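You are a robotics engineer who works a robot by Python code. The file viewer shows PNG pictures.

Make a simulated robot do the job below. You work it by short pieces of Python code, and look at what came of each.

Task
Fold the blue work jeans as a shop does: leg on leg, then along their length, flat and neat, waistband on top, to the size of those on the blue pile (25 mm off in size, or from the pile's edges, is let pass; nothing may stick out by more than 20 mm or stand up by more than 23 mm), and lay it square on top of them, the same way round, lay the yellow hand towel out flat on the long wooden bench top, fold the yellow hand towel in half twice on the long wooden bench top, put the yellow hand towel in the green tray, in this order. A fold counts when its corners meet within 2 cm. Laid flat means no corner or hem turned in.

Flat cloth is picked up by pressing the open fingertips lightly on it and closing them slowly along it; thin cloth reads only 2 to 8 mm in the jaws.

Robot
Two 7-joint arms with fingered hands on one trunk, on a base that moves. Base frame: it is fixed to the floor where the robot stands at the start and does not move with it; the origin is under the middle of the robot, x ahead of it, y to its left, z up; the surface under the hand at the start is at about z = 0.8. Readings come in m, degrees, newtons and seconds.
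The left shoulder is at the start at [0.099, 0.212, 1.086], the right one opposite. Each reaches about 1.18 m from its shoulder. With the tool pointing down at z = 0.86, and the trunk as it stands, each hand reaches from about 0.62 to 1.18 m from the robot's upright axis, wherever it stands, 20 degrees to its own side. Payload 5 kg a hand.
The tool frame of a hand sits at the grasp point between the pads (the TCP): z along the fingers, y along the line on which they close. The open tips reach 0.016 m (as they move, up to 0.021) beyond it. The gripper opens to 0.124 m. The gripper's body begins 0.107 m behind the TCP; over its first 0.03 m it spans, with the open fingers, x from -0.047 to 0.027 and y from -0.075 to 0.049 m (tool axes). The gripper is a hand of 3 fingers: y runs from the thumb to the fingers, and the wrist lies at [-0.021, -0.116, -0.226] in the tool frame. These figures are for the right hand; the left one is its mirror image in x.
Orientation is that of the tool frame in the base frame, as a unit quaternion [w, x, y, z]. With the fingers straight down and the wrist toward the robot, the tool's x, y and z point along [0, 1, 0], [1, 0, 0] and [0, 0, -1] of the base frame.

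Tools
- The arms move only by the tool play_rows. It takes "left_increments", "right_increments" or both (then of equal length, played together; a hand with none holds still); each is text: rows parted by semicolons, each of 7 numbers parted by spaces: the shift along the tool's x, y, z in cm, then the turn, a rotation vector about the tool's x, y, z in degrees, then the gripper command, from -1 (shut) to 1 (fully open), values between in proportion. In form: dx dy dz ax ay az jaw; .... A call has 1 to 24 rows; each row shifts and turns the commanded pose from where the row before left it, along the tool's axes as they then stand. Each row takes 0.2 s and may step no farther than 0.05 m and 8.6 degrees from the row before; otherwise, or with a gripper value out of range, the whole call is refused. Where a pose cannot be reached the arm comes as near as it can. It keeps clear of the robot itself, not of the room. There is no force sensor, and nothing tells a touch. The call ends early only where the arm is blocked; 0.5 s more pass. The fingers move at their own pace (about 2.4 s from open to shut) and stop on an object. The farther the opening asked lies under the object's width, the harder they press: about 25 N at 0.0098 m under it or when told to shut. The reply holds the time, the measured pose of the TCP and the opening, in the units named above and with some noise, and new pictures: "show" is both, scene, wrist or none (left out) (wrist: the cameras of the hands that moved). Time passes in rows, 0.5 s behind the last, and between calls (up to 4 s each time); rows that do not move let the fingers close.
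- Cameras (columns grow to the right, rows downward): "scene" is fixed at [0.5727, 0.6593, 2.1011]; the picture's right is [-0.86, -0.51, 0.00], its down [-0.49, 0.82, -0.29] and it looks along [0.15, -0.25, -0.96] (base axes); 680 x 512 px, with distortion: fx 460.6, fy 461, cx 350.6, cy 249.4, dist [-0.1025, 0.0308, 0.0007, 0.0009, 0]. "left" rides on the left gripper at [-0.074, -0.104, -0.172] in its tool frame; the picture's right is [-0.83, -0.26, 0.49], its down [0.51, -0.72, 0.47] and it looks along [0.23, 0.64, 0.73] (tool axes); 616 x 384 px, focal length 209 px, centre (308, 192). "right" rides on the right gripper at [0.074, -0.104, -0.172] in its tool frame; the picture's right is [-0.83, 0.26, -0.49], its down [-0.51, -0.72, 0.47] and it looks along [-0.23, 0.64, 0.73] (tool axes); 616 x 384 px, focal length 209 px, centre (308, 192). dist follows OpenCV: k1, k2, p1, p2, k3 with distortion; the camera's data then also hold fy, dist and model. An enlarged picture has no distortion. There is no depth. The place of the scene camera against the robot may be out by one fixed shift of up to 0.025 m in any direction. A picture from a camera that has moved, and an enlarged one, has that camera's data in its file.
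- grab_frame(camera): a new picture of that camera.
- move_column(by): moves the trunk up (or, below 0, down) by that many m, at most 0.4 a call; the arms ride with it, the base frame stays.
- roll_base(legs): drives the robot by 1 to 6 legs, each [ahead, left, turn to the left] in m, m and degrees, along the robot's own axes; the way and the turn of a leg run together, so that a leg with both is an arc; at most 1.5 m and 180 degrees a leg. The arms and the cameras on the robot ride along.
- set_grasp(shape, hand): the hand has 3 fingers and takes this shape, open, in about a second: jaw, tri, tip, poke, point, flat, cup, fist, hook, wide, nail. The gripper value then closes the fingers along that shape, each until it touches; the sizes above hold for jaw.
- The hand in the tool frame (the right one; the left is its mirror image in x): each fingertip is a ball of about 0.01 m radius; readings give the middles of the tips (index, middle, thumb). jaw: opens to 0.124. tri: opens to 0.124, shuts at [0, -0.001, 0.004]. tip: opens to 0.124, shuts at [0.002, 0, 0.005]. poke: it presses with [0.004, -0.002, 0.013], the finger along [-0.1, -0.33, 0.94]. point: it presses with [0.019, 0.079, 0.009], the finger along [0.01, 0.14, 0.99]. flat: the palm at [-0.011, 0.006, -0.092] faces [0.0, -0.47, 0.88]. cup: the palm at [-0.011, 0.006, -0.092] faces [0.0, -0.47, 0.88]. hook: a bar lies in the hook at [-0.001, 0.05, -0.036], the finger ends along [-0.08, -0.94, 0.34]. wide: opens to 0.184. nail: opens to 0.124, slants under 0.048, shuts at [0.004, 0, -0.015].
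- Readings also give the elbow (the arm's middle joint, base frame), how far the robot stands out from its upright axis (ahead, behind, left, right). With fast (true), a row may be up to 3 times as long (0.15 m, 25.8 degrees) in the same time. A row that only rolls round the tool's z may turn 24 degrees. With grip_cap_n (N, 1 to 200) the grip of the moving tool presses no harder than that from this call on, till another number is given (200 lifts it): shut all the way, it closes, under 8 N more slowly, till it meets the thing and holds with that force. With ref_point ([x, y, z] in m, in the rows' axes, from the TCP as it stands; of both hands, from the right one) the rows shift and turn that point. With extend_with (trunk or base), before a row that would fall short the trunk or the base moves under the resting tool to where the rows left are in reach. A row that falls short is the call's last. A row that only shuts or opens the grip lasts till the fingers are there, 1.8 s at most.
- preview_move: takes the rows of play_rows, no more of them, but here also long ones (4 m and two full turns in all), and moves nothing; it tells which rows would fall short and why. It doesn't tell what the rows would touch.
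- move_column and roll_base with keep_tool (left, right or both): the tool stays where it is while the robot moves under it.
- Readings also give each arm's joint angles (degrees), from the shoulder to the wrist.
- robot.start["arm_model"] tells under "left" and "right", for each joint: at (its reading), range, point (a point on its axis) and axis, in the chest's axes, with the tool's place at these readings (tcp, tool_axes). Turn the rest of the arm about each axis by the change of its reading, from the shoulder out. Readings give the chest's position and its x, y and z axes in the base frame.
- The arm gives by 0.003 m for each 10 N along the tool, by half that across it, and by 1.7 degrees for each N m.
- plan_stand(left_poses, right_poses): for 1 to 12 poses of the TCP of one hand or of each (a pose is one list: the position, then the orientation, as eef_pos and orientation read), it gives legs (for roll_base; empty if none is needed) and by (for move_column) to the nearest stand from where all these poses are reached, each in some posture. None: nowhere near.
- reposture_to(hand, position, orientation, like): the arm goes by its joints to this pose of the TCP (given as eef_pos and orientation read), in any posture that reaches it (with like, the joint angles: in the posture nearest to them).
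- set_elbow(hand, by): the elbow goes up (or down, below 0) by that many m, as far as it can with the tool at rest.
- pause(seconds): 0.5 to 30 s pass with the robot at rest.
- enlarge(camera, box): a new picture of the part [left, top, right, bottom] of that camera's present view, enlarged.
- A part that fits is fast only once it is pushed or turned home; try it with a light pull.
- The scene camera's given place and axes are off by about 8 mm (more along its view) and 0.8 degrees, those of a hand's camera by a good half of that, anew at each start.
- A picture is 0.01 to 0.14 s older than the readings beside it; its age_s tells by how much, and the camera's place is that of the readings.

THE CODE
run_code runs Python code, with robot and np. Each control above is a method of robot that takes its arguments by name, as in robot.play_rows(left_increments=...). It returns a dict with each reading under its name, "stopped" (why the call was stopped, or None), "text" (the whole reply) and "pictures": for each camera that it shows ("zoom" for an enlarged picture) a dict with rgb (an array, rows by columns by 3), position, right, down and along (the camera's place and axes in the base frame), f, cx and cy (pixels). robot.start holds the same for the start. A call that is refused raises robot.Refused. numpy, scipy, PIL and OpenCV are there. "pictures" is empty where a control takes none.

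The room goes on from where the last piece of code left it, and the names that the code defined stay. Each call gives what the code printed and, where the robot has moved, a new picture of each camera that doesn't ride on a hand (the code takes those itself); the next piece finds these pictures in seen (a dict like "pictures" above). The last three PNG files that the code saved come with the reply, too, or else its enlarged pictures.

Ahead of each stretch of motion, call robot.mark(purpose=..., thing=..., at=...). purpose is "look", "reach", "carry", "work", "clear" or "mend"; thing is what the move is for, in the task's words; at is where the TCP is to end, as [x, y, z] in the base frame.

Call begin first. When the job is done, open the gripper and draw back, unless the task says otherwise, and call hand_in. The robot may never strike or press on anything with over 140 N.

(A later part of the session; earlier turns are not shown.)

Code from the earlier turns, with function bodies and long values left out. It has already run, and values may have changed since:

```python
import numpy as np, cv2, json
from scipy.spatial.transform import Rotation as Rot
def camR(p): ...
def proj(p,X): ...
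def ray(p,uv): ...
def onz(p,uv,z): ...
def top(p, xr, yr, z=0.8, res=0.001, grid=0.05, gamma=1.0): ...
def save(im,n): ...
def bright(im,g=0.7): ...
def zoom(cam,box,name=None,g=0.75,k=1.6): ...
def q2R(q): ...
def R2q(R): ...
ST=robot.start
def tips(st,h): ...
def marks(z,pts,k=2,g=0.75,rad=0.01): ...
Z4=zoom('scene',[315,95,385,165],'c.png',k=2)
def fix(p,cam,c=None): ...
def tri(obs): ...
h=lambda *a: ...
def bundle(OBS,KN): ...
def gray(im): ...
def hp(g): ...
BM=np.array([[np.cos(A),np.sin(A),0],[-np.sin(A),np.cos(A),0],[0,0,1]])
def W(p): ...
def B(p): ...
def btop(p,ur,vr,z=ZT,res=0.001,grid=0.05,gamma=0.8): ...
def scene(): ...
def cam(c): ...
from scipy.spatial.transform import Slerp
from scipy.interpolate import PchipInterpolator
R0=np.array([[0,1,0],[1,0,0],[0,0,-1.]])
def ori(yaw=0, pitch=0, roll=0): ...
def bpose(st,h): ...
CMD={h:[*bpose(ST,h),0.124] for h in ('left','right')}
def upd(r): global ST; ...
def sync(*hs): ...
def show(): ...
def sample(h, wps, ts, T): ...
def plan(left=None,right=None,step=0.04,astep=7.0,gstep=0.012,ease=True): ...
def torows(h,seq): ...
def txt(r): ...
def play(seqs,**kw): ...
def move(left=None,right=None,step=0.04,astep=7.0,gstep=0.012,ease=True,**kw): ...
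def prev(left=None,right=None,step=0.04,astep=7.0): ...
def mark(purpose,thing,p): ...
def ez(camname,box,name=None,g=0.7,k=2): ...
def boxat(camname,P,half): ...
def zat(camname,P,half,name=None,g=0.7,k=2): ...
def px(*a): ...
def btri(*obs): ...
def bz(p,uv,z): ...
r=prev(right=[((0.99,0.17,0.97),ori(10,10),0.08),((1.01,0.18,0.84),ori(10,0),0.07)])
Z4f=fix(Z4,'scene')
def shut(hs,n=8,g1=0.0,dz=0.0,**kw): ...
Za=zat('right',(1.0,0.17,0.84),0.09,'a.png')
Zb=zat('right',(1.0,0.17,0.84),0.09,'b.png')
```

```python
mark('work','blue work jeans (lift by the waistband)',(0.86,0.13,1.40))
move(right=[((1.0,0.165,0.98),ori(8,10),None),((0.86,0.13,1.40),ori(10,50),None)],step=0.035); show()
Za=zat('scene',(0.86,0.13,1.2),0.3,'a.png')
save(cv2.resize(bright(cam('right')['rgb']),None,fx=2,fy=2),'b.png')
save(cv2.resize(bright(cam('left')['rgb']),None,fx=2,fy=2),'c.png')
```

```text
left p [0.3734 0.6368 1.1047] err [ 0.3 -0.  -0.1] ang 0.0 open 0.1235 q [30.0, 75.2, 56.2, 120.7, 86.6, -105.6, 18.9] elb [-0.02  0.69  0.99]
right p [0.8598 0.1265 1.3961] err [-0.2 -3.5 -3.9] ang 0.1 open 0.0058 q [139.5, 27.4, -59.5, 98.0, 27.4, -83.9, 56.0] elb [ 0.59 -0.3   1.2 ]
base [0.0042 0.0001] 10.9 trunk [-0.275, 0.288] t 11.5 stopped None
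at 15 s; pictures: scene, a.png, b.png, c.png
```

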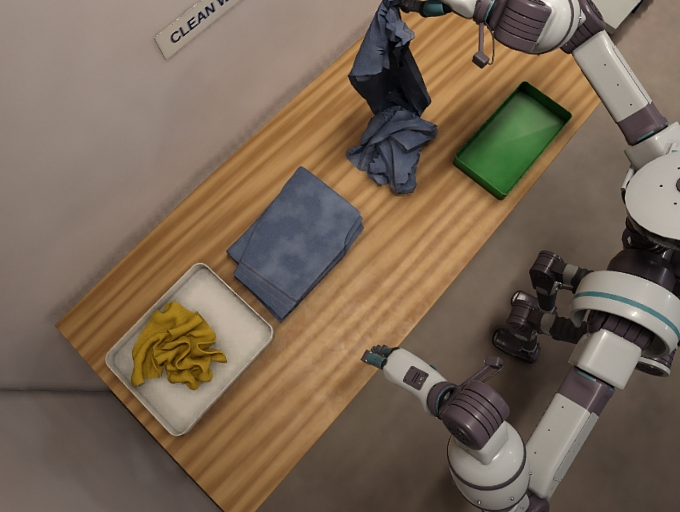

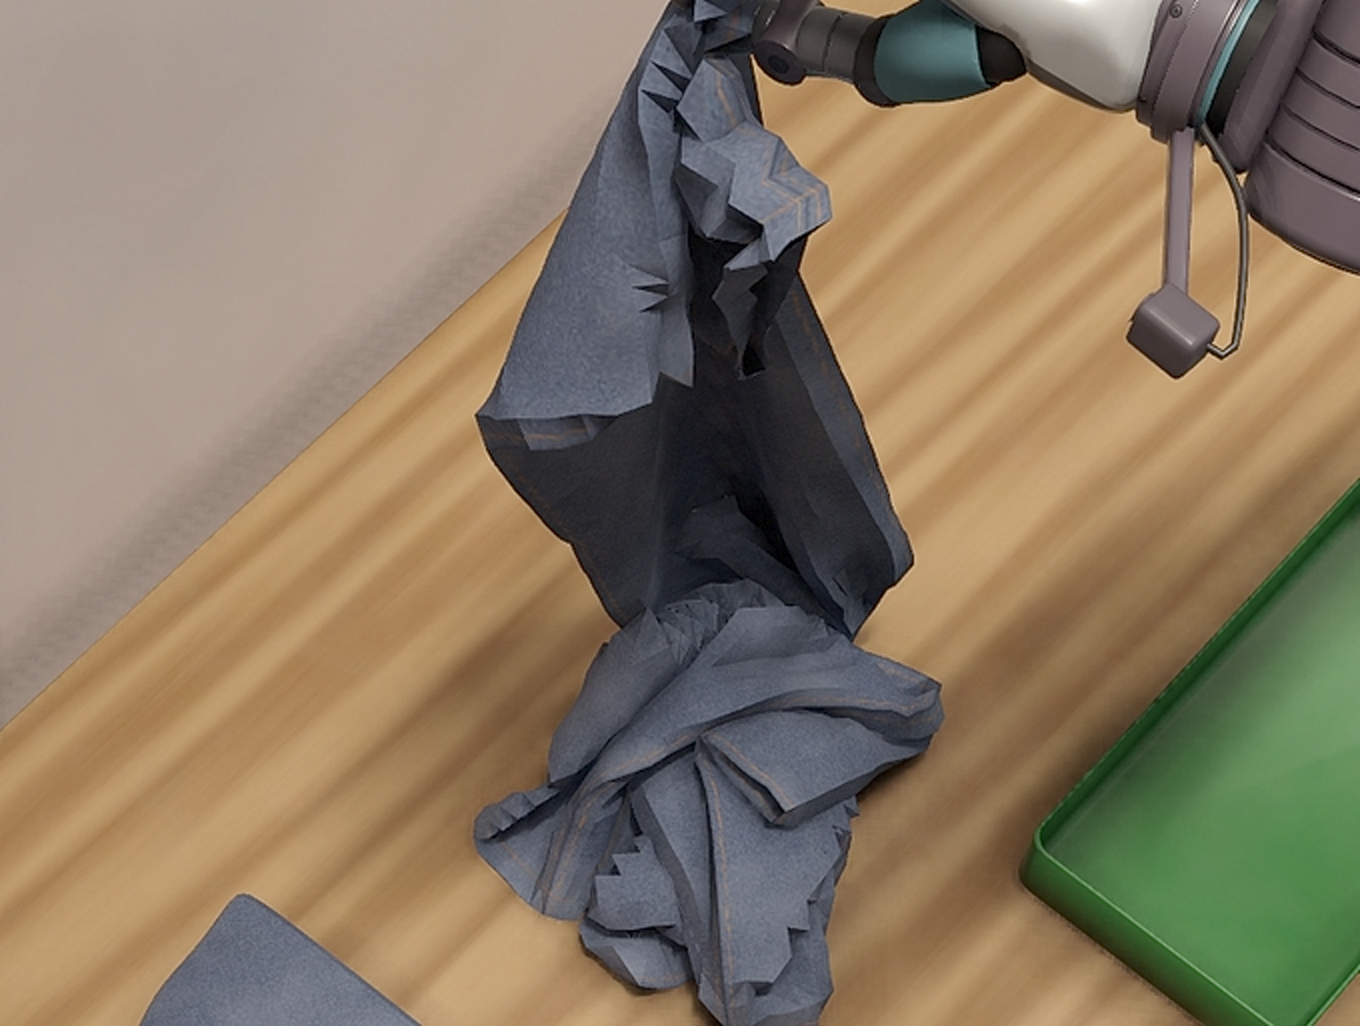

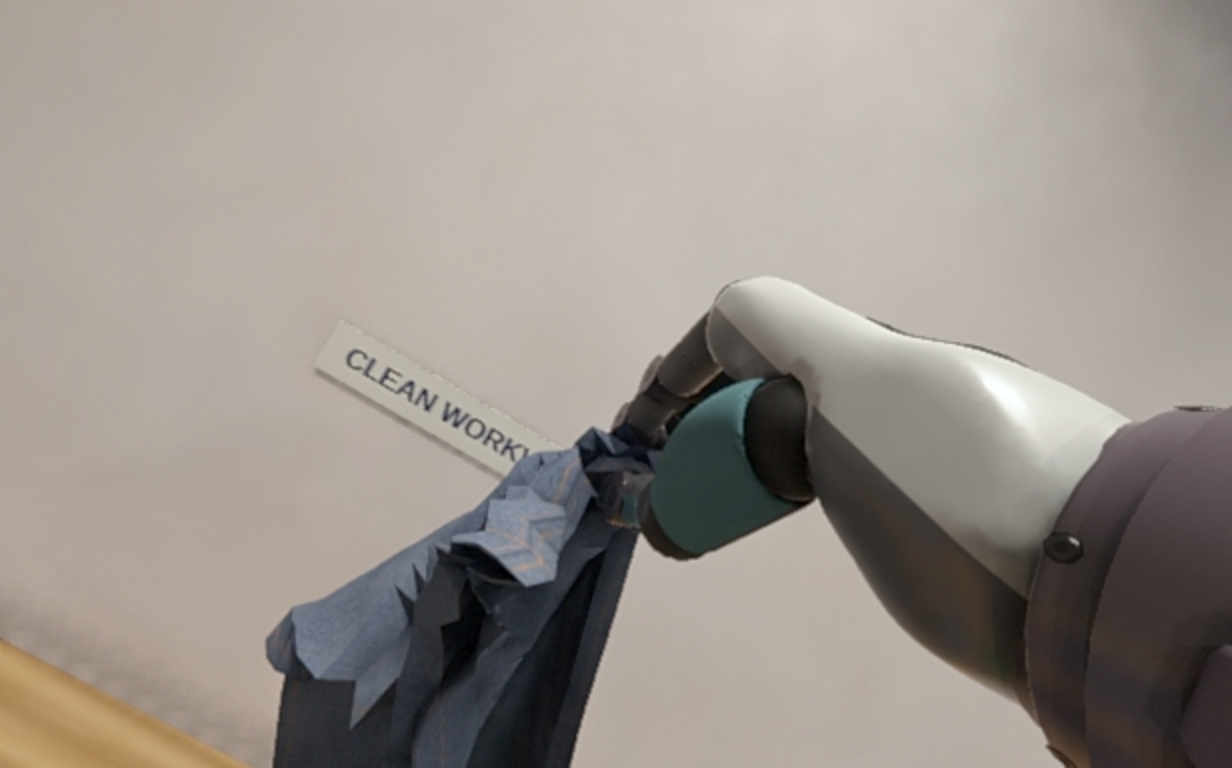

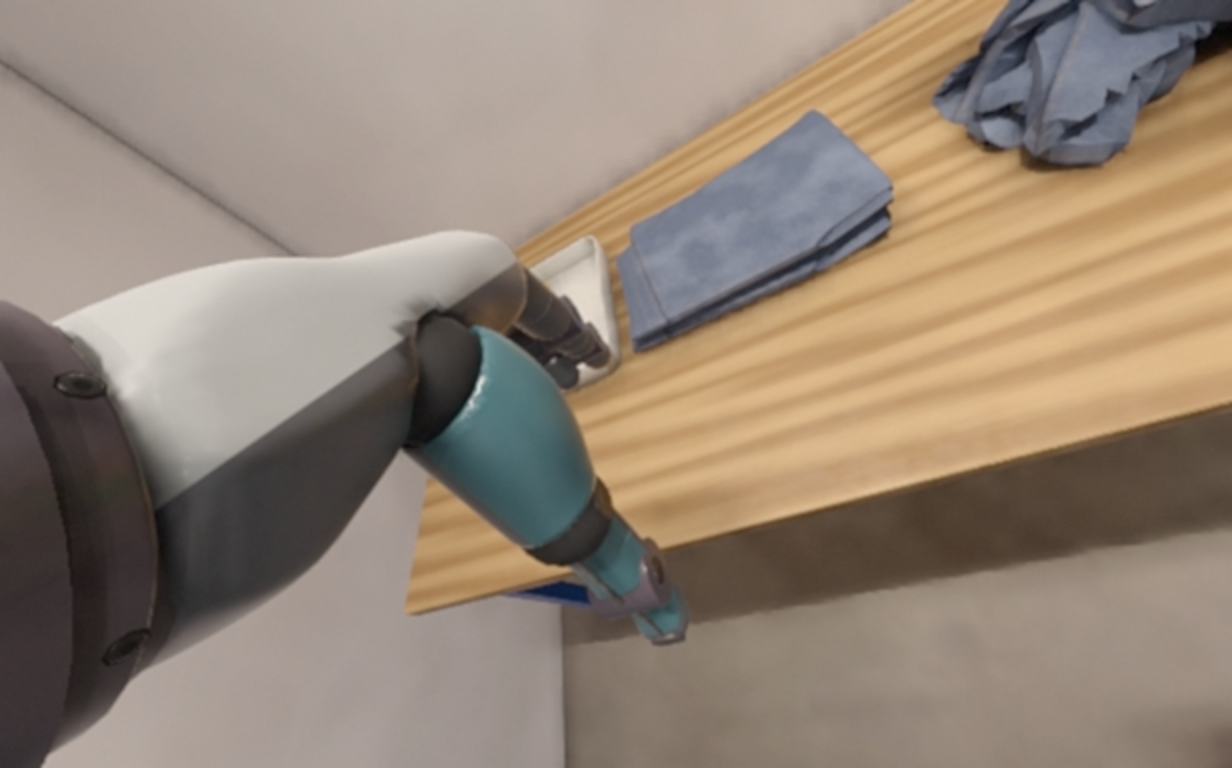

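```python
Za=ez('scene',[340,0,440,110],'a.png')
Zb=ez('right',[120,195,340,384],'b.png')
```

```text
at 15 s; pictures: a.png, b.png
```

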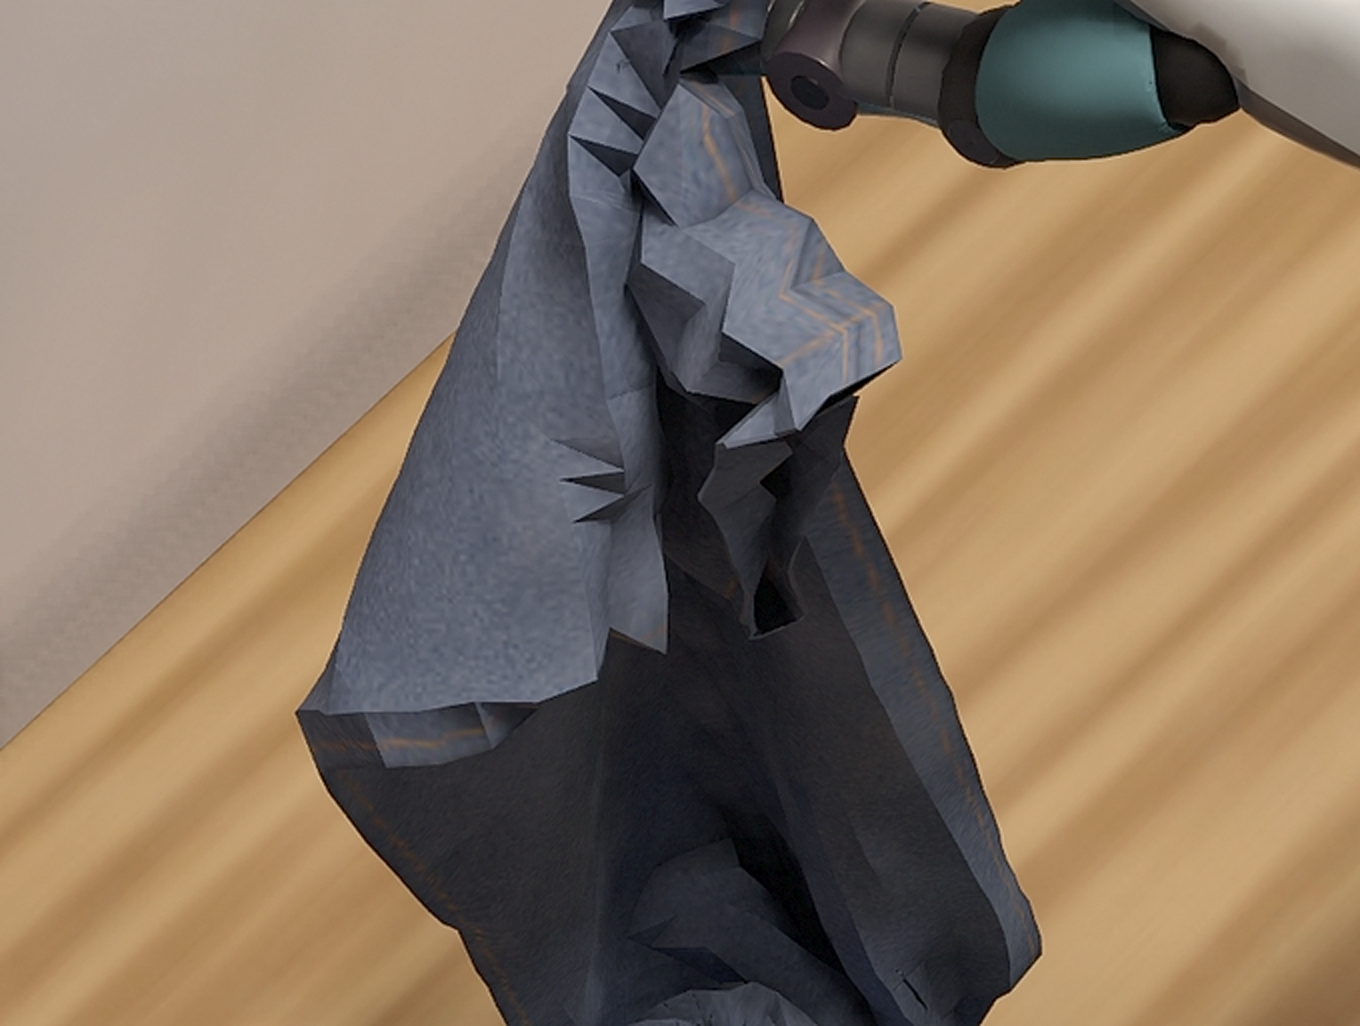

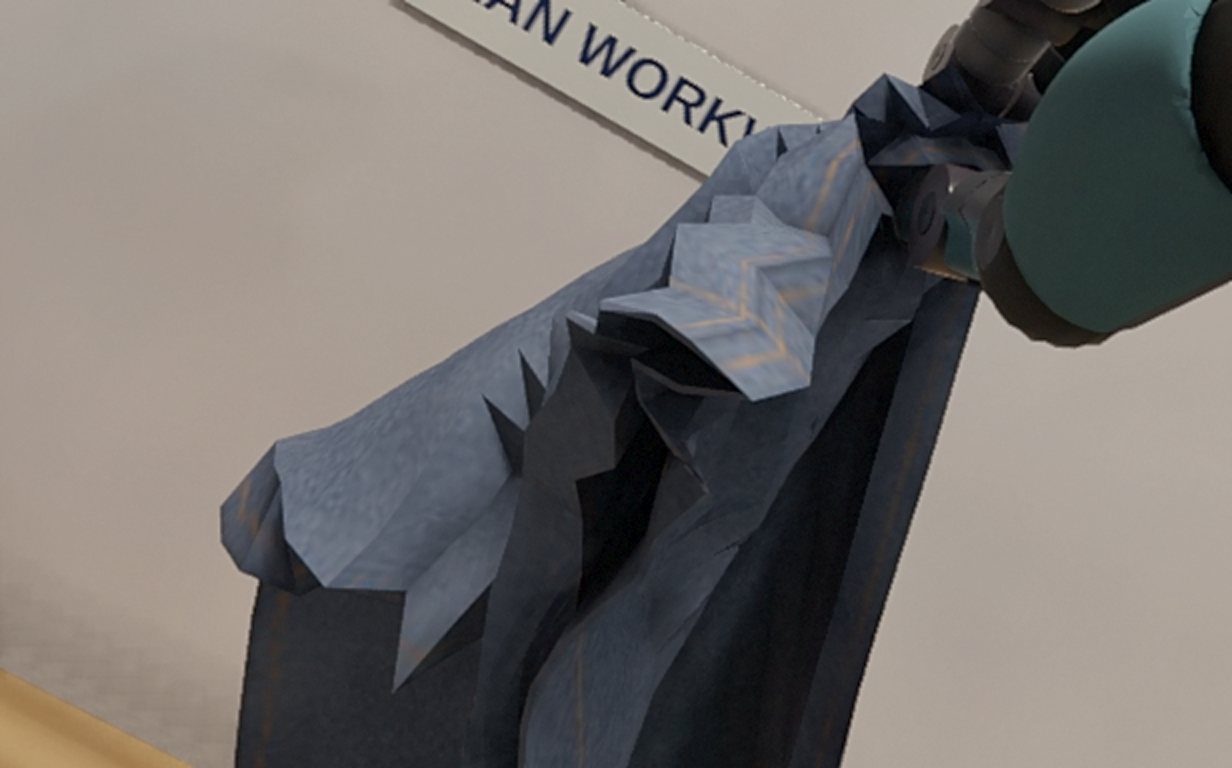

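```python
print(btri((Za,(900,358)),(Zb,(752,400))))
print(btri((Za,(665,652)),(Zb,(396,690))))
print(btri((Za,(598,680)),(Zb,(325,585))))
for z in (1.15,1.2,1.25,1.3): print(bz(Za,(760,635),z))
w=[((0.66,0.36,1.22),ori(-30,65),0.09)]
prev(left=w)
mark('reach','blue work jeans (other waist corner)',(0.8,0.18,1.22))
move(left=w); show()
save(cv2.resize(bright(cam('left')['rgb']),None,fx=2,fy=2),'a.png')
Zl=zat('left',(0.84,0.17,1.28),0.16,'b.png',g=0.55)
Za=ez('scene',[340,0,440,110],'c.png',g=0.5)
```

```text
(array([0.7792, 0.1539, 1.3653]), [array([-1.,  2.]), array([ 3., -1.])])
(array([0.8136, 0.1804, 1.2663]), [array([-1., -3.]), array([-4.,  3.])])
(array([0.8169, 0.2028, 1.2743]), [array([-1., -4.]), array([-5.,  3.])])
[0.8499 0.0808 1.15  ]
[0.828  0.1156 1.2   ]
[0.806  0.1503 1.25  ]
[0.7841 0.185  1.3   ]
12 rows: every row is in reach
left fingertips at the last pose, as now bent (base frame): [[0.735, 0.202, 1.284], [0.752, 0.221, 1.283], [0.694, 0.25, 1.155]]
left p [0.6579 0.3619 1.2211] err [-2.1  1.9  1.1] ang 0.3 open 0.0911 q [-40.9, 97.9, 94.0, 123.8, 26.5, -2.4, 73.7] elb [0.07 0.71 1.11]
right p [0.86   0.1265 1.3962] err [ 0.  -3.5 -3.8] ang 0.3 open 0.0058 q [139.4, 27.4, -59.5, 98.0, 27.3, -83.8, 56.2] elb [ 0.59 -0.3   1.2 ]
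base [0.0042 0.0001] 10.9 trunk [-0.275, 0.288] t 19.2 stopped None
at 19 s; pictures: scene, a.png, b.png, c.png
```

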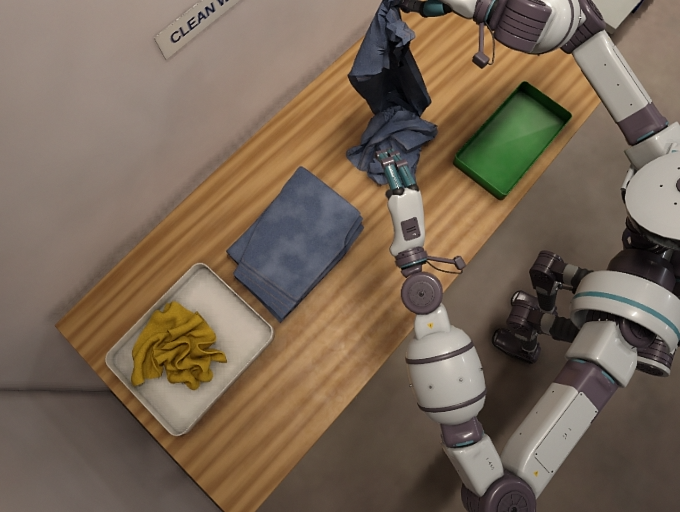

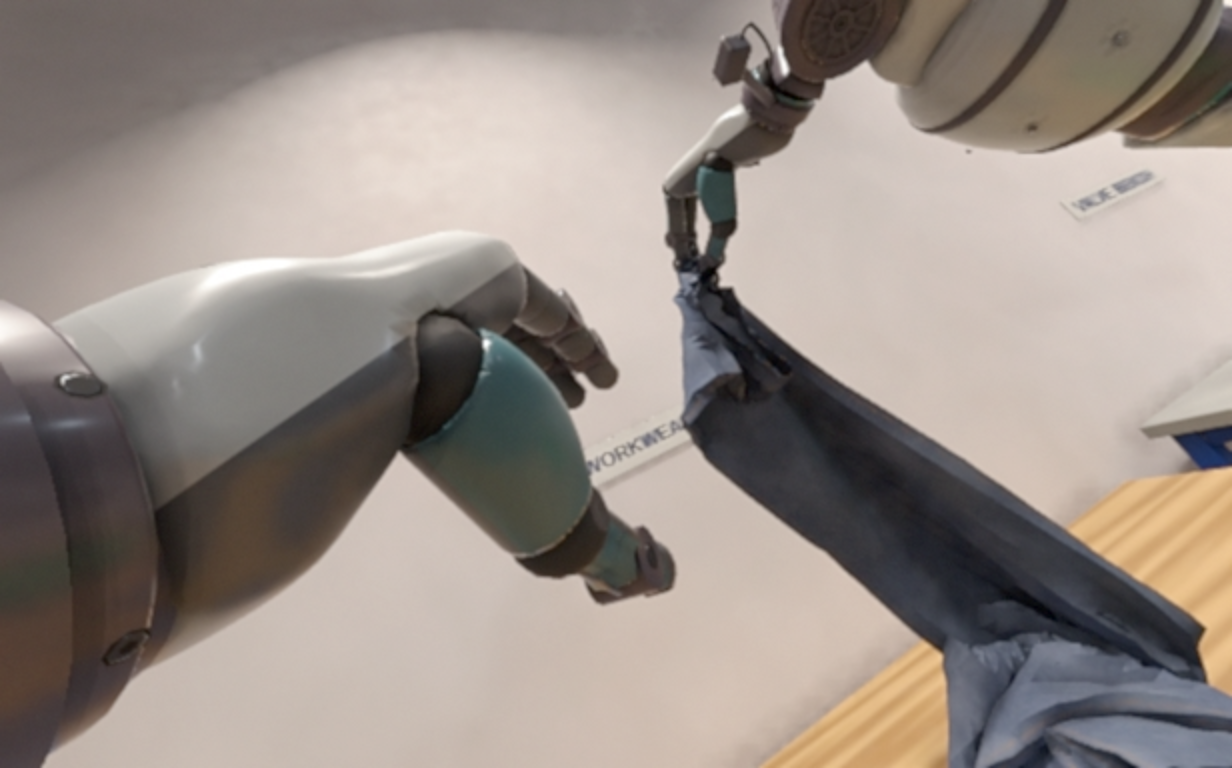

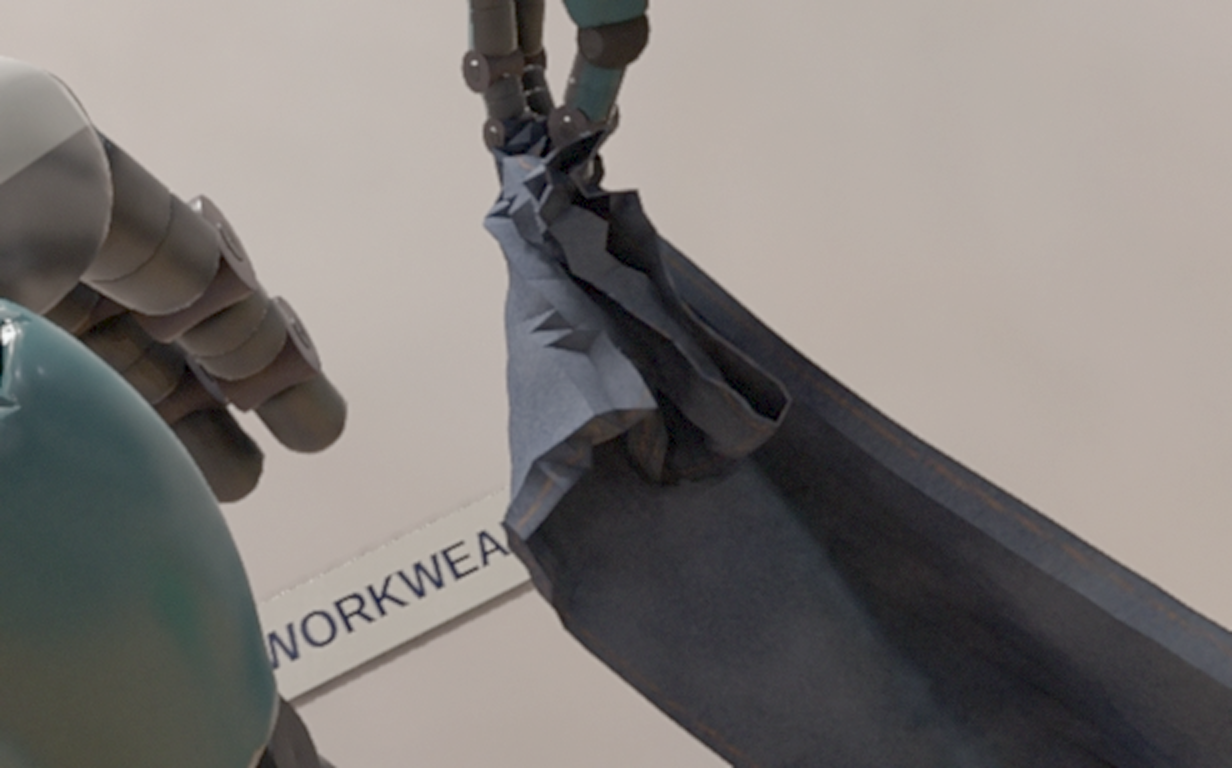

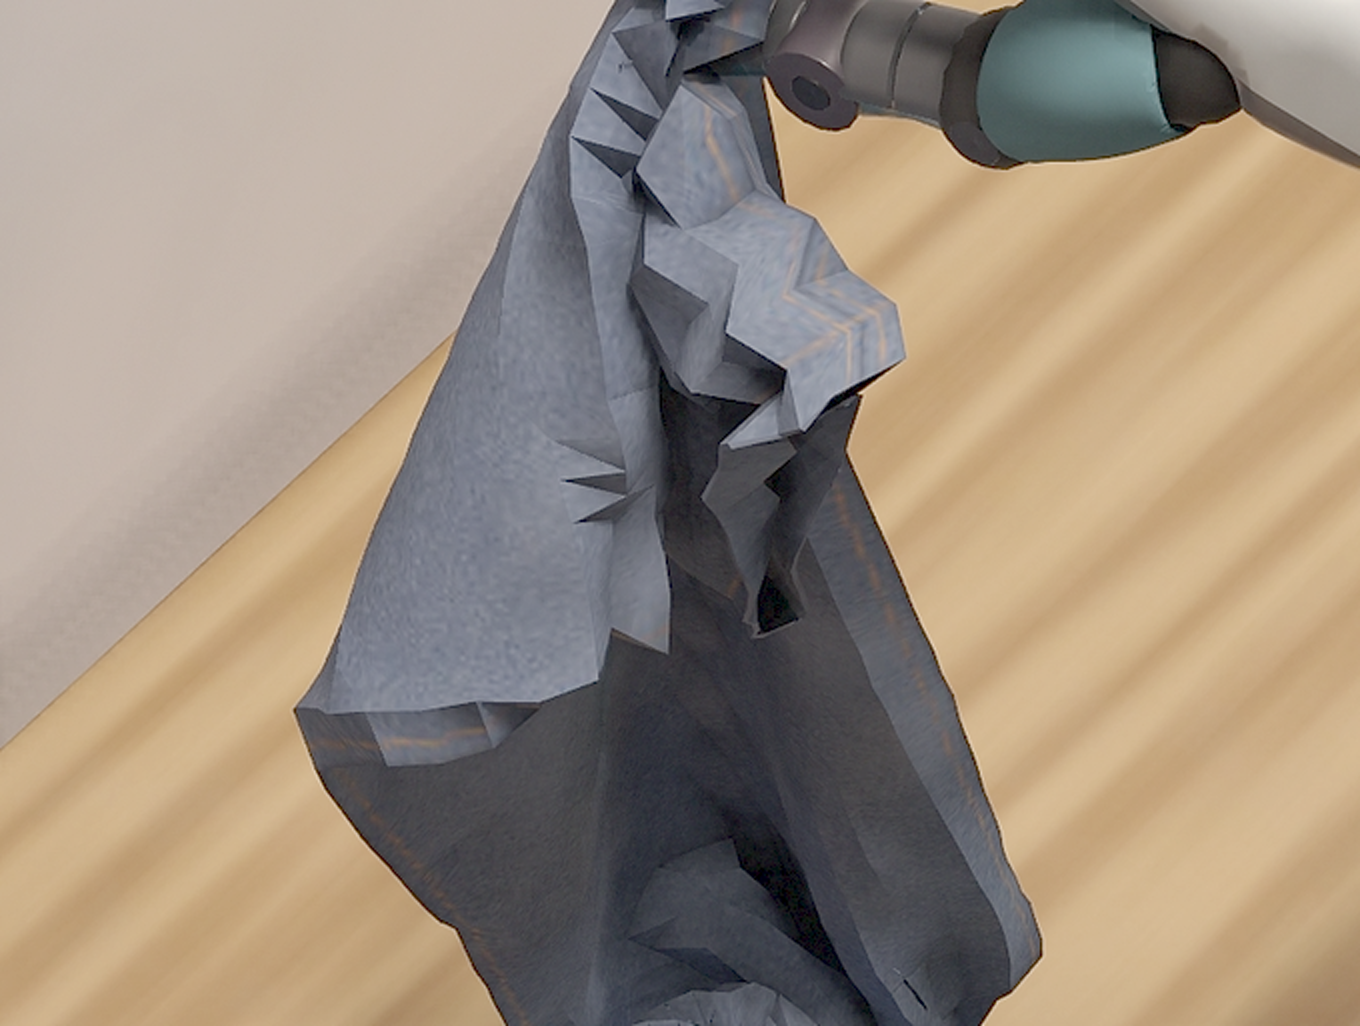

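```python
Zl2=ez('left',[335,135,405,210],'a.png',g=0.45)
print(btri((Za,(757,635)),(Zl,(776,421))))
print(btri((Za,(803,618)),(Zl,(789,400))))
print(btri((Za,(702,497)),(Zl,(605,250))))
print(btri((Za,(668,652)),(Zl,(665,484))))
print(btri((Za,(598,680)),(Zl,(655,407))))
print(btri((Za,(296,710)),(Zl,(505,522))))
print(btri((Za,(860,397)),(Zl,(637,191))))
print(btri((Za,(903,358)),(Zl,(603,130))))
Zs=ez('scene',[380,30,415,80],'b.png',g=0.4)
```

```text
(array([0.8126, 0.1385, 1.2346]), [array([ 6., -2.]), array([-3.,  3.])])
(array([0.8058, 0.1315, 1.2394]), [array([ 1., -0.]), array([-0.,  0.])])
(array([0.8054, 0.1724, 1.3216]), [array([ 32., -11.]), array([-14.,  15.])])
(array([0.8288, 0.1719, 1.2381]), [array([-37.,  17.]), array([ 17., -19.])])
(array([0.8197, 0.1842, 1.2585]), [array([ 35., -14.]), array([-17.,  17.])])
(array([0.8746, 0.2384, 1.2523]), [array([ 25., -16.]), array([-12.,  13.])])
(array([0.7921, 0.1458, 1.3379]), [array([ 1., -1.]), array([-0.,  1.])])
(array([0.7804, 0.151 , 1.3626]), [array([-1.,  0.]), array([ 1., -1.])])
at 19 s; pictures: a.png, b.png
```

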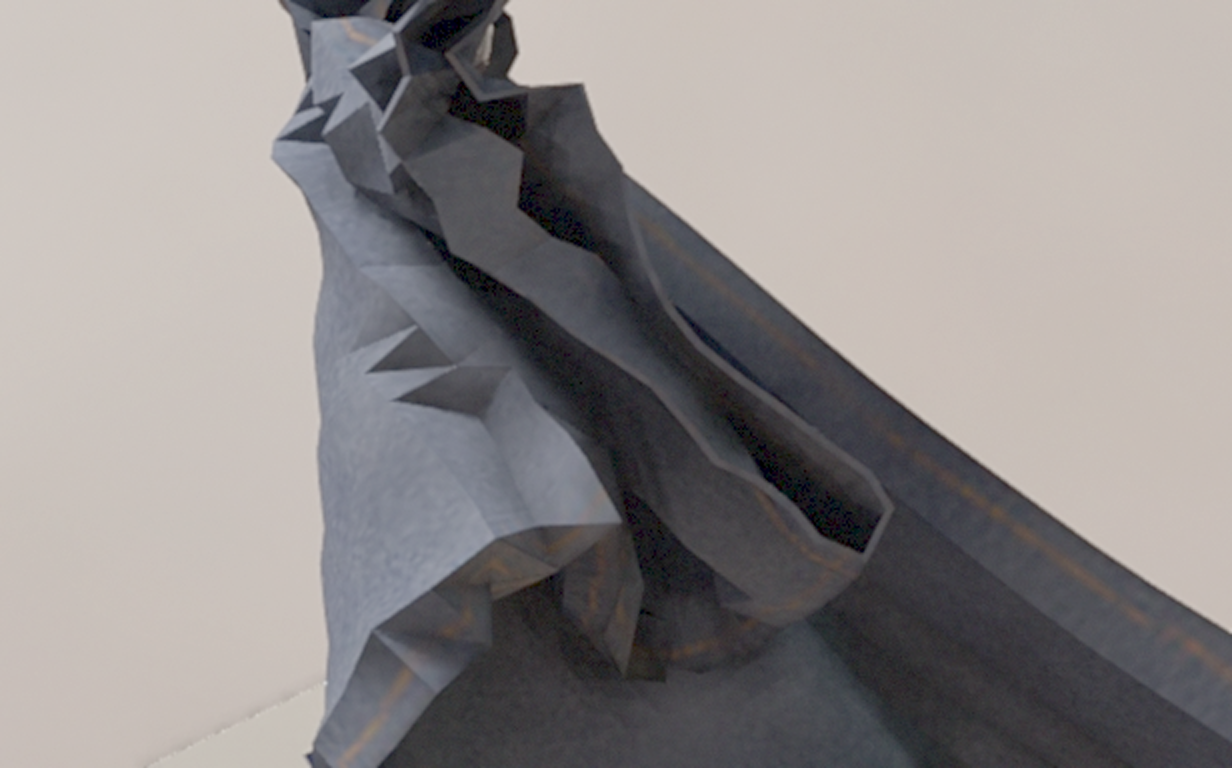

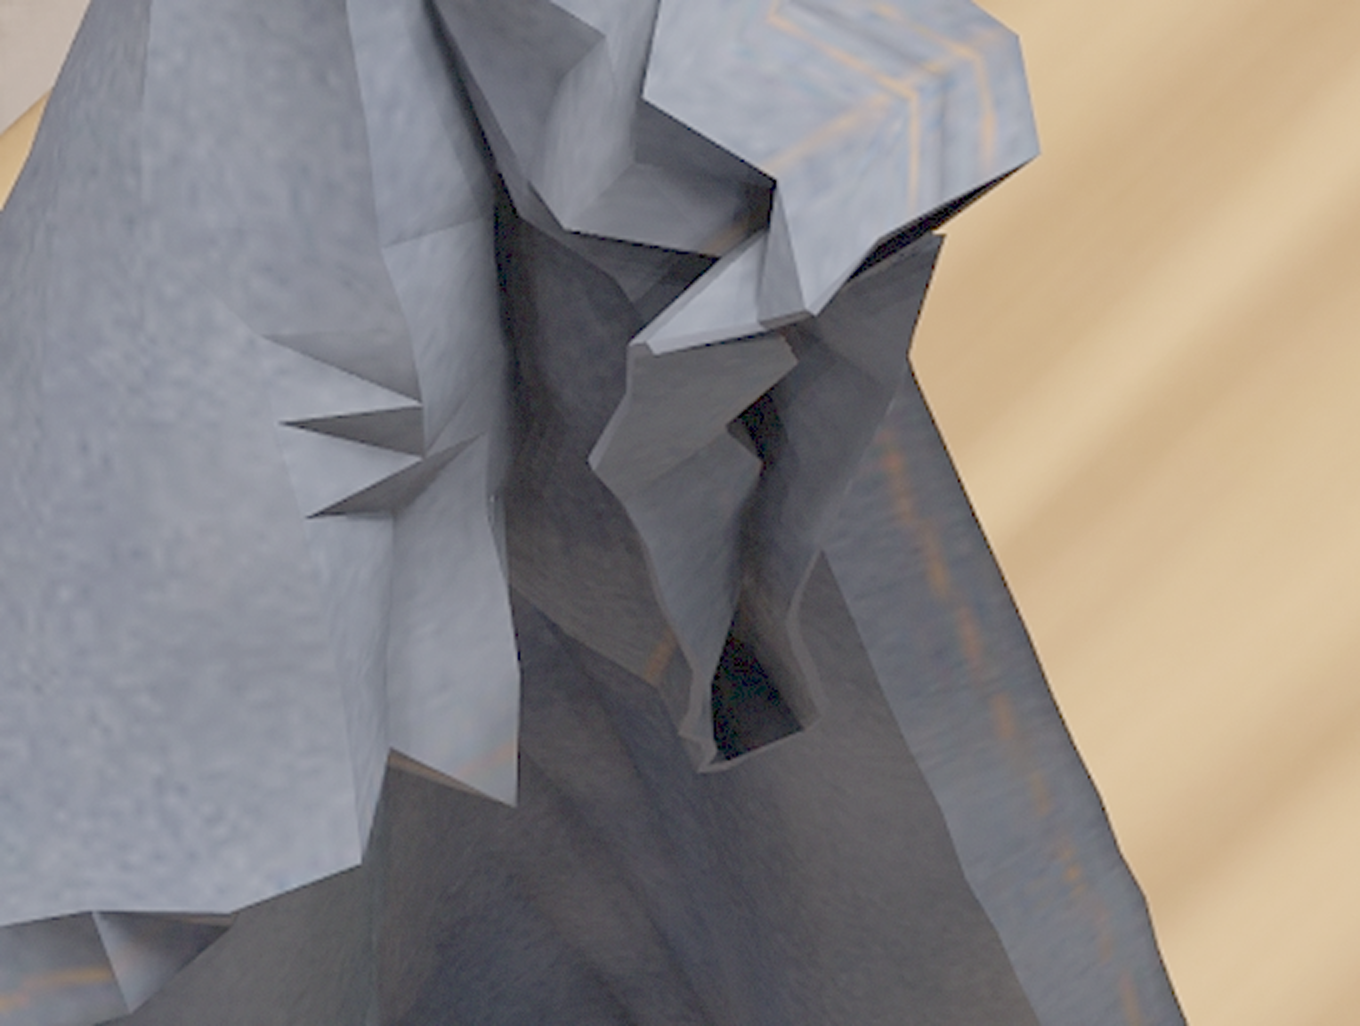

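```python
print('rim bottom',btri((Zs,(703,772)),(Zl2,(867,560))))
print('rim r',btri((Zs,(820,718)),(Zl2,(893,510))))
print('rim l',btri((Zs,(680,733)),(Zl2,(812,540))))
print('rim l up',btri((Zs,(590,462)),(Zl2,(450,255))))
print('stitch',btri((Zs,(652,678)),(Zl2,(765,612))))
print('band low edge',btri((Zs,(520,595)),(Zl2,(660,665))))
print('pleat',btri((Zs,(516,805)),(Zl2,(620,522))))
print('pleat',btri((Zs,(360,862)),(Zl2,(500,540))))
def Rzy(z,y):
    z=np.array(z,float); z/=np.linalg.norm(z); y=np.array(y,float); y-=z*(y@z); y/=np.linalg.norm(y); return np.c_[np.cross(y,z),y,z]
def side(psi,down=0,sgn=1):
    # fingers along heading psi, tilted down; jaws horizontal; sgn=+1: fingers on the left of the thumb
    a=np.radians(psi); d=np.radians(down); return Rzy([np.cos(a)*np.cos(d),np.sin(a)*np.cos(d),-np.sin(d)],sgn*np.array([-np.sin(a),np.cos(a),0]))
for psi in (-20,0,15):
    R=side(psi,0); P=np.array([0.825,0.14,1.255])
    prev(left=[(P-0.08*R[:,2],R,0.05),(P,R,0.05)])
```

```text
rim bottom (array([0.8133, 0.1383, 1.2324]), [array([15., -6.]), array([-7.,  7.])])
rim r (array([0.8063, 0.1298, 1.2387]), [array([-2., -0.]), array([ 1., -1.])])
rim l (array([0.8154, 0.1432, 1.2413]), [array([ 5., -3.]), array([-2.,  3.])])
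rim l up (array([0.8085, 0.1803, 1.3223]), [array([ 1., -1.]), array([-0.,  1.])])
stitch (array([0.8278, 0.144 , 1.2369]), [array([-57.,  23.]), array([ 24., -26.])])
band low edge (array([0.8462, 0.1538, 1.2408]), [array([-99.,  46.]), array([ 40., -45.])])
pleat (array([0.8144, 0.1768, 1.2607]), [array([ 1., -1.]), array([-1.,  1.])])
pleat (array([0.8189, 0.1987, 1.2682]), [array([ 5., -3.]), array([-2.,  2.])])
17 rows: left hand would fall short: row 17 (row 17: joint 2, 7 at its end (1 is at the shoulder); short by 0.018 m and 0.0 degrees; another posture of the arm reaches the last pose; with extend_with the robot looks for a place from which the rows are in reach)
left fingertips at the last pose, as now bent (base frame): [[0.868, 0.028, 1.265], [0.869, 0.029, 1.242], [0.812, -0.065, 1.257]]
18 rows: left hand would fall short: row 13, 14, 15, 16, 17, 18 (row 13: joint 2 at its end (1 is at the shoulder); short by 0.011 m and 6.0 degrees; another posture of the arm reaches the last pose; with extend_with the robot looks for a place from which the rows are in reach)
left fingertips at the last pose, as now bent (base frame): [[0.852, 0.036, 1.265], [0.852, 0.037, 1.242], [0.83, -0.07, 1.257]]
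19 rows: left hand would fall short: row 11, 12, 13, 14, 15, 16, 17, 18, 19 (row 11: joint 2, 6 at its end (1 is at the shoulder); short by 0.008 m and 5.0 degrees; the last pose is in reach with the trunk moved by 0.05 m; with extend_with the robot looks for a place from which the rows are in reach)
left fingertips at the last pose, as now bent (base frame): [[0.837, 0.039, 1.264], [0.837, 0.04, 1.241], [0.845, -0.07, 1.257]]
at 19 s; pictures: scene
```

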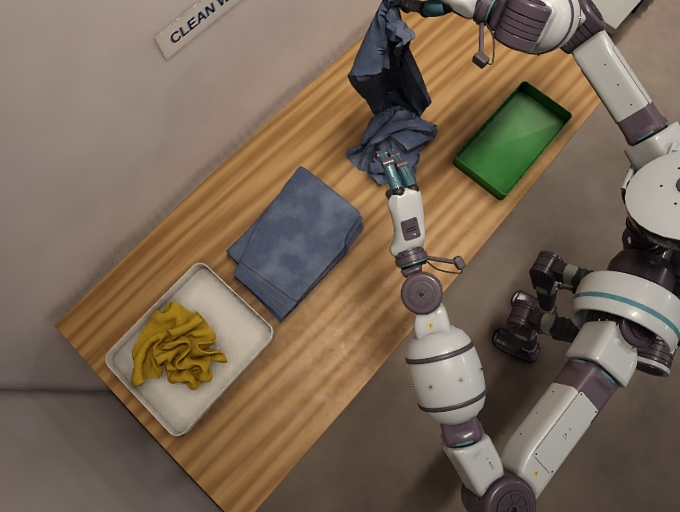

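```python
def pv(left=None,right=None,**k):
    s=plan(left,right,**k); N=len(next(iter(s.values())))
    idx=np.unique(np.linspace(-1,N-1,min(N,24)+1).round().astype(int))[1:]
    r=robot.preview_move(**{h+'_increments':txt(torows(h,[q[i] for i in idx])) for h,q in s.items()})
    t=[l for l in r['text'].split('\n') if 'fingertips' not in l]
    return '%d rows: '%N+' | '.join(t).replace('(1 is at the shoulder)','').replace('; with extend_with the robot looks for a place from which the rows are in reach','')
def rollz(R,a): return R@Rot.from_euler('z',a,degrees=True).as_matrix()
P=np.array([0.828,0.137,1.255])
for psi in (-25,-10,5):
  for dn in (0,20):
    for ro in (0,-20,20):
        R=rollz(side(psi,dn),ro)
        print(psi,dn,ro,R[:,1].round(2),pv(left=[(P-0.07*R[:,2],R,0.04),(P,R,0.04)])[:170])
```

```text
-25 0 0 [0.42 0.91 0.  ] 17 rows: every row is in reach
-25 0 -20 [ 0.4   0.85 -0.34] 19 rows: left hand would fall short: row 18, 19 (row 18: joint 2, 7 at its end ; short by 0.028 m and 0.0 degrees; another posture of the arm reaches the last pose)
-25 0 20 [0.4  0.85 0.34] 14 rows: every row is in reach
-25 20 0 [0.42 0.91 0.  ] 16 rows: left hand would fall short: row 16 (row 16: joint 2 at its end ; short by 0.006 m and 0.0 degrees; another posture of the arm reaches the last pose)
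-25 20 -20 [ 0.29  0.9  -0.32] 19 rows: left hand would fall short: row 18, 19 (row 18: joint 2, 7 at its end ; short by 0.009 m and 0.0 degrees; another posture of the arm reaches the last pose)
-25 20 20 [0.5  0.8  0.32] 14 rows: every row is in reach
-10 0 0 [0.17 0.98 0.  ] 17 rows: left hand would fall short: row 14, 15, 16, 17 (row 14: joint 2, 7 at its end ; short by 0.004 m and 1.0 degrees; another posture of the arm reaches the last pos
-10 0 -20 [ 0.16  0.93 -0.34] 20 rows: left hand would fall short: row 16, 17, 18, 19, 20 (row 16: joint 2, 7 at its end ; short by 0.005 m and 2.0 degrees; another posture of the arm reaches the last
-10 0 20 [0.16 0.93 0.34] 15 rows: left hand would fall short: row 13, 14, 15 (row 13: joint 2 at its end ; short by 0.014 m and 3.0 degrees; another posture of the arm reaches the last pose)
-10 20 0 [ 0.17  0.98 -0.  ] 17 rows: left hand would fall short: row 14, 15, 16, 17 (row 14: joint 2 at its end ; short by 0.011 m and 4.0 degrees; the last pose is in reach with the trunk moved by 
-10 20 -20 [ 0.05  0.95 -0.32] 20 rows: left hand would fall short: row 16, 17, 18, 19, 20 (row 16: joint 2, 7 at its end ; short by 0.008 m and 4.0 degrees; the last pose is in reach with the trunk mo
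-10 20 20 [0.28 0.91 0.32] 15 rows: left hand would fall short: row 13, 14, 15 (row 13: joint 2 at its end ; short by 0.016 m and 3.0 degrees; another posture of the arm reaches the last pose)
5 0 0 [-0.09  1.    0.  ] 18 rows: left hand would fall short: row 12, 13, 14, 15, 16, 17, 18 (row 12: joint 2 at its end ; short by 0.009 m and 5.0 degrees; the last pose is in reach with the tru
5 0 -20 [-0.08  0.94 -0.34] 21 rows: left hand would fall short: row 14, 15, 16, 17, 18, 19, 20, 21 (row 14: joint 2, 7 at its end ; short by 0.012 m and 7.0 degrees; another posture of the arm reac
5 0 20 [-0.08  0.94  0.34] 16 rows: left hand would fall short: row 11, 12, 13, 14, 15, 16 (row 11: joint 2 at its end ; short by 0.009 m and 4.0 degrees; another posture of the arm reaches the las
5 20 0 [-0.09  1.    0.  ] 19 rows: left hand would fall short: row 12, 13, 14, 15, 16, 17, 18, 19 (row 12: joint 2 at its end ; short by 0.006 m and 3.0 degrees; the last pose is in reach with the
5 20 -20 [-0.2   0.93 -0.32] 21 rows: left hand would fall short: row 13, 14, 15, 16, 17, 18, 19, 20, 21 (row 13: joint 2 at its end ; short by 0.008 m and 5.0 degrees; the last pose is in reach with
5 20 20 [0.03 0.95 0.32] 16 rows: left hand would fall short: row 11, 12, 13, 14, 15, 16 (row 11: joint 2 at its end ; short by 0.012 m and 5.0 degrees; the last pose is in reach with the trunk m
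at 19 s; pictures: scene
```

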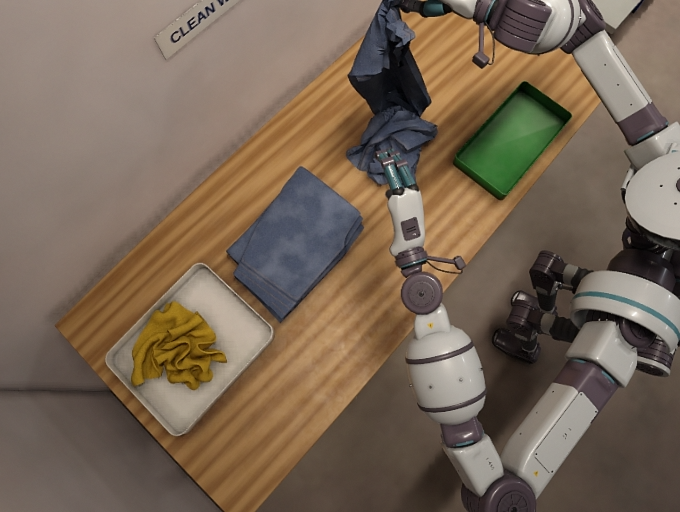

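```python
def wp(p,R): return [float(v) for v in W(p)]+R2q(BM@R)
R=side(12,0); P=np.array([0.828,0.137,1.255])
r=robot.plan_stand(left_poses=[wp(P-0.08*R[:,2],R),wp(P,R)],right_poses=[wp(*CMD['right'][:2])]); print(r['text'])
# arm model of my own, for planning only
AM=robot.start['arm_model']
def fk(h,q):
    m=AM[h]; Rm=np.eye(3); t=np.zeros(3); pts=[]
    for i in range(7):
        a=np.array(m['axis'][i]); c=np.array(m['point'][i]); pts.append(Rm@c+t)
        Ri=Rot.from_rotvec(a/np.linalg.norm(a)*np.radians(q[i]-m['at'][i])).as_matrix()
        t=Rm@(c-Ri@c)+t; Rm=Rm@Ri
    return Rm@np.array(m['tcp'])+t, Rm@np.array(m['tool_axes']).T, np.array(pts)
def chest(st=None):
    st=st or ST; return B(st['chest position']), BM.T@np.array(st['chest axes']).T
c,C=chest()
for h in ('left','right'):
    p,Rr_,pts=fk(h,ST[h+'_joint angles']); print(c+C@p,bpose(ST,h)[0],np.degrees(Rot.from_matrix((C@Rr_).T@bpose(ST,h)[1]).magnitude()))
print(c,C, ST['stands out'])
```

```text
legs: []
by: 0.1
[0.6575 0.3622 1.2218] [0.6579 0.3619 1.2211] 0.13279519352403985
[0.8592 0.1269 1.3966] [0.86   0.1265 1.3962] 0.10213259201140389
[0.0815 0.0153 1.0945] [[ 0.7912 -0.1874  0.5821]
 [ 0.151   0.9823  0.1109]
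 [-0.5926  0.0001  0.8055]] [0.897, 0.298, 0.762, 0.496]
at 19 s; pictures: scene
```

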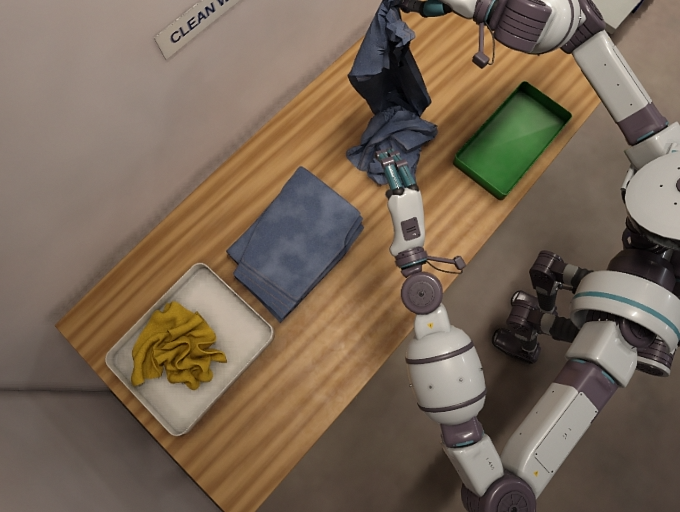

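```python
mark('reach','blue work jeans (other waist corner)',(0.828,0.137,1.255))
r=upd(robot.move_column(by=0.22,keep_tool='both')); show(); print(chest())
for psi in (-10,0,12):
    R=side(psi,0); print(psi,pv(left=[(P-0.07*R[:,2],R,0.04),(P,R,0.04)])[:200])
Zs2=ez('scene',[380,30,415,80],'b.png',g=0.4)
Zl3=ez('left',[335,135,405,210],'a.png',g=0.45)
```

```text
left p [0.658  0.362  1.2208] err [-2.   2.   0.8] ang 0.2 open 0.0911 q [-63.1, 98.3, 112.2, 124.0, 18.4, -2.2, 78.1] elb [0.06 0.71 1.11]
right p [0.8601 0.1264 1.3959] err [ 0.1 -3.6 -4.1] ang 0.3 open 0.0058 q [136.3, 28.6, -61.1, 100.0, 25.9, -82.9, 58.3] elb [ 0.59 -0.31  1.22]
base [0.0042 0.0001] 10.9 trunk [-0.304, 0.259] t 21.3 stopped None
(array([0.0766, 0.0155, 1.1237]), array([[ 0.8055, -0.1874,  0.5622],
       [ 0.1538,  0.9823,  0.1071],
       [-0.5723,  0.0001,  0.82  ]]))
-10 17 rows: left hand would fall short: row 15, 16, 17 (row 15: joint 2, 7 at its end ; short by 0.018 m and 5.0 degrees; another posture of the arm reaches the last pose)
0 18 rows: left hand would fall short: row 13, 14, 15, 16, 17, 18 (row 13: joint 2 at its end ; short by 0.011 m and 5.0 degrees; another posture of the arm reaches the last pose)
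12 19 rows: left hand would fall short: row 12, 13, 14, 15, 16, 17, 18, 19 (row 12: joint 2 at its end ; short by 0.013 m and 7.0 degrees; the last pose is in reach with the trunk moved by 0.05 m)
at 23 s; pictures: scene, b.png, a.png
```

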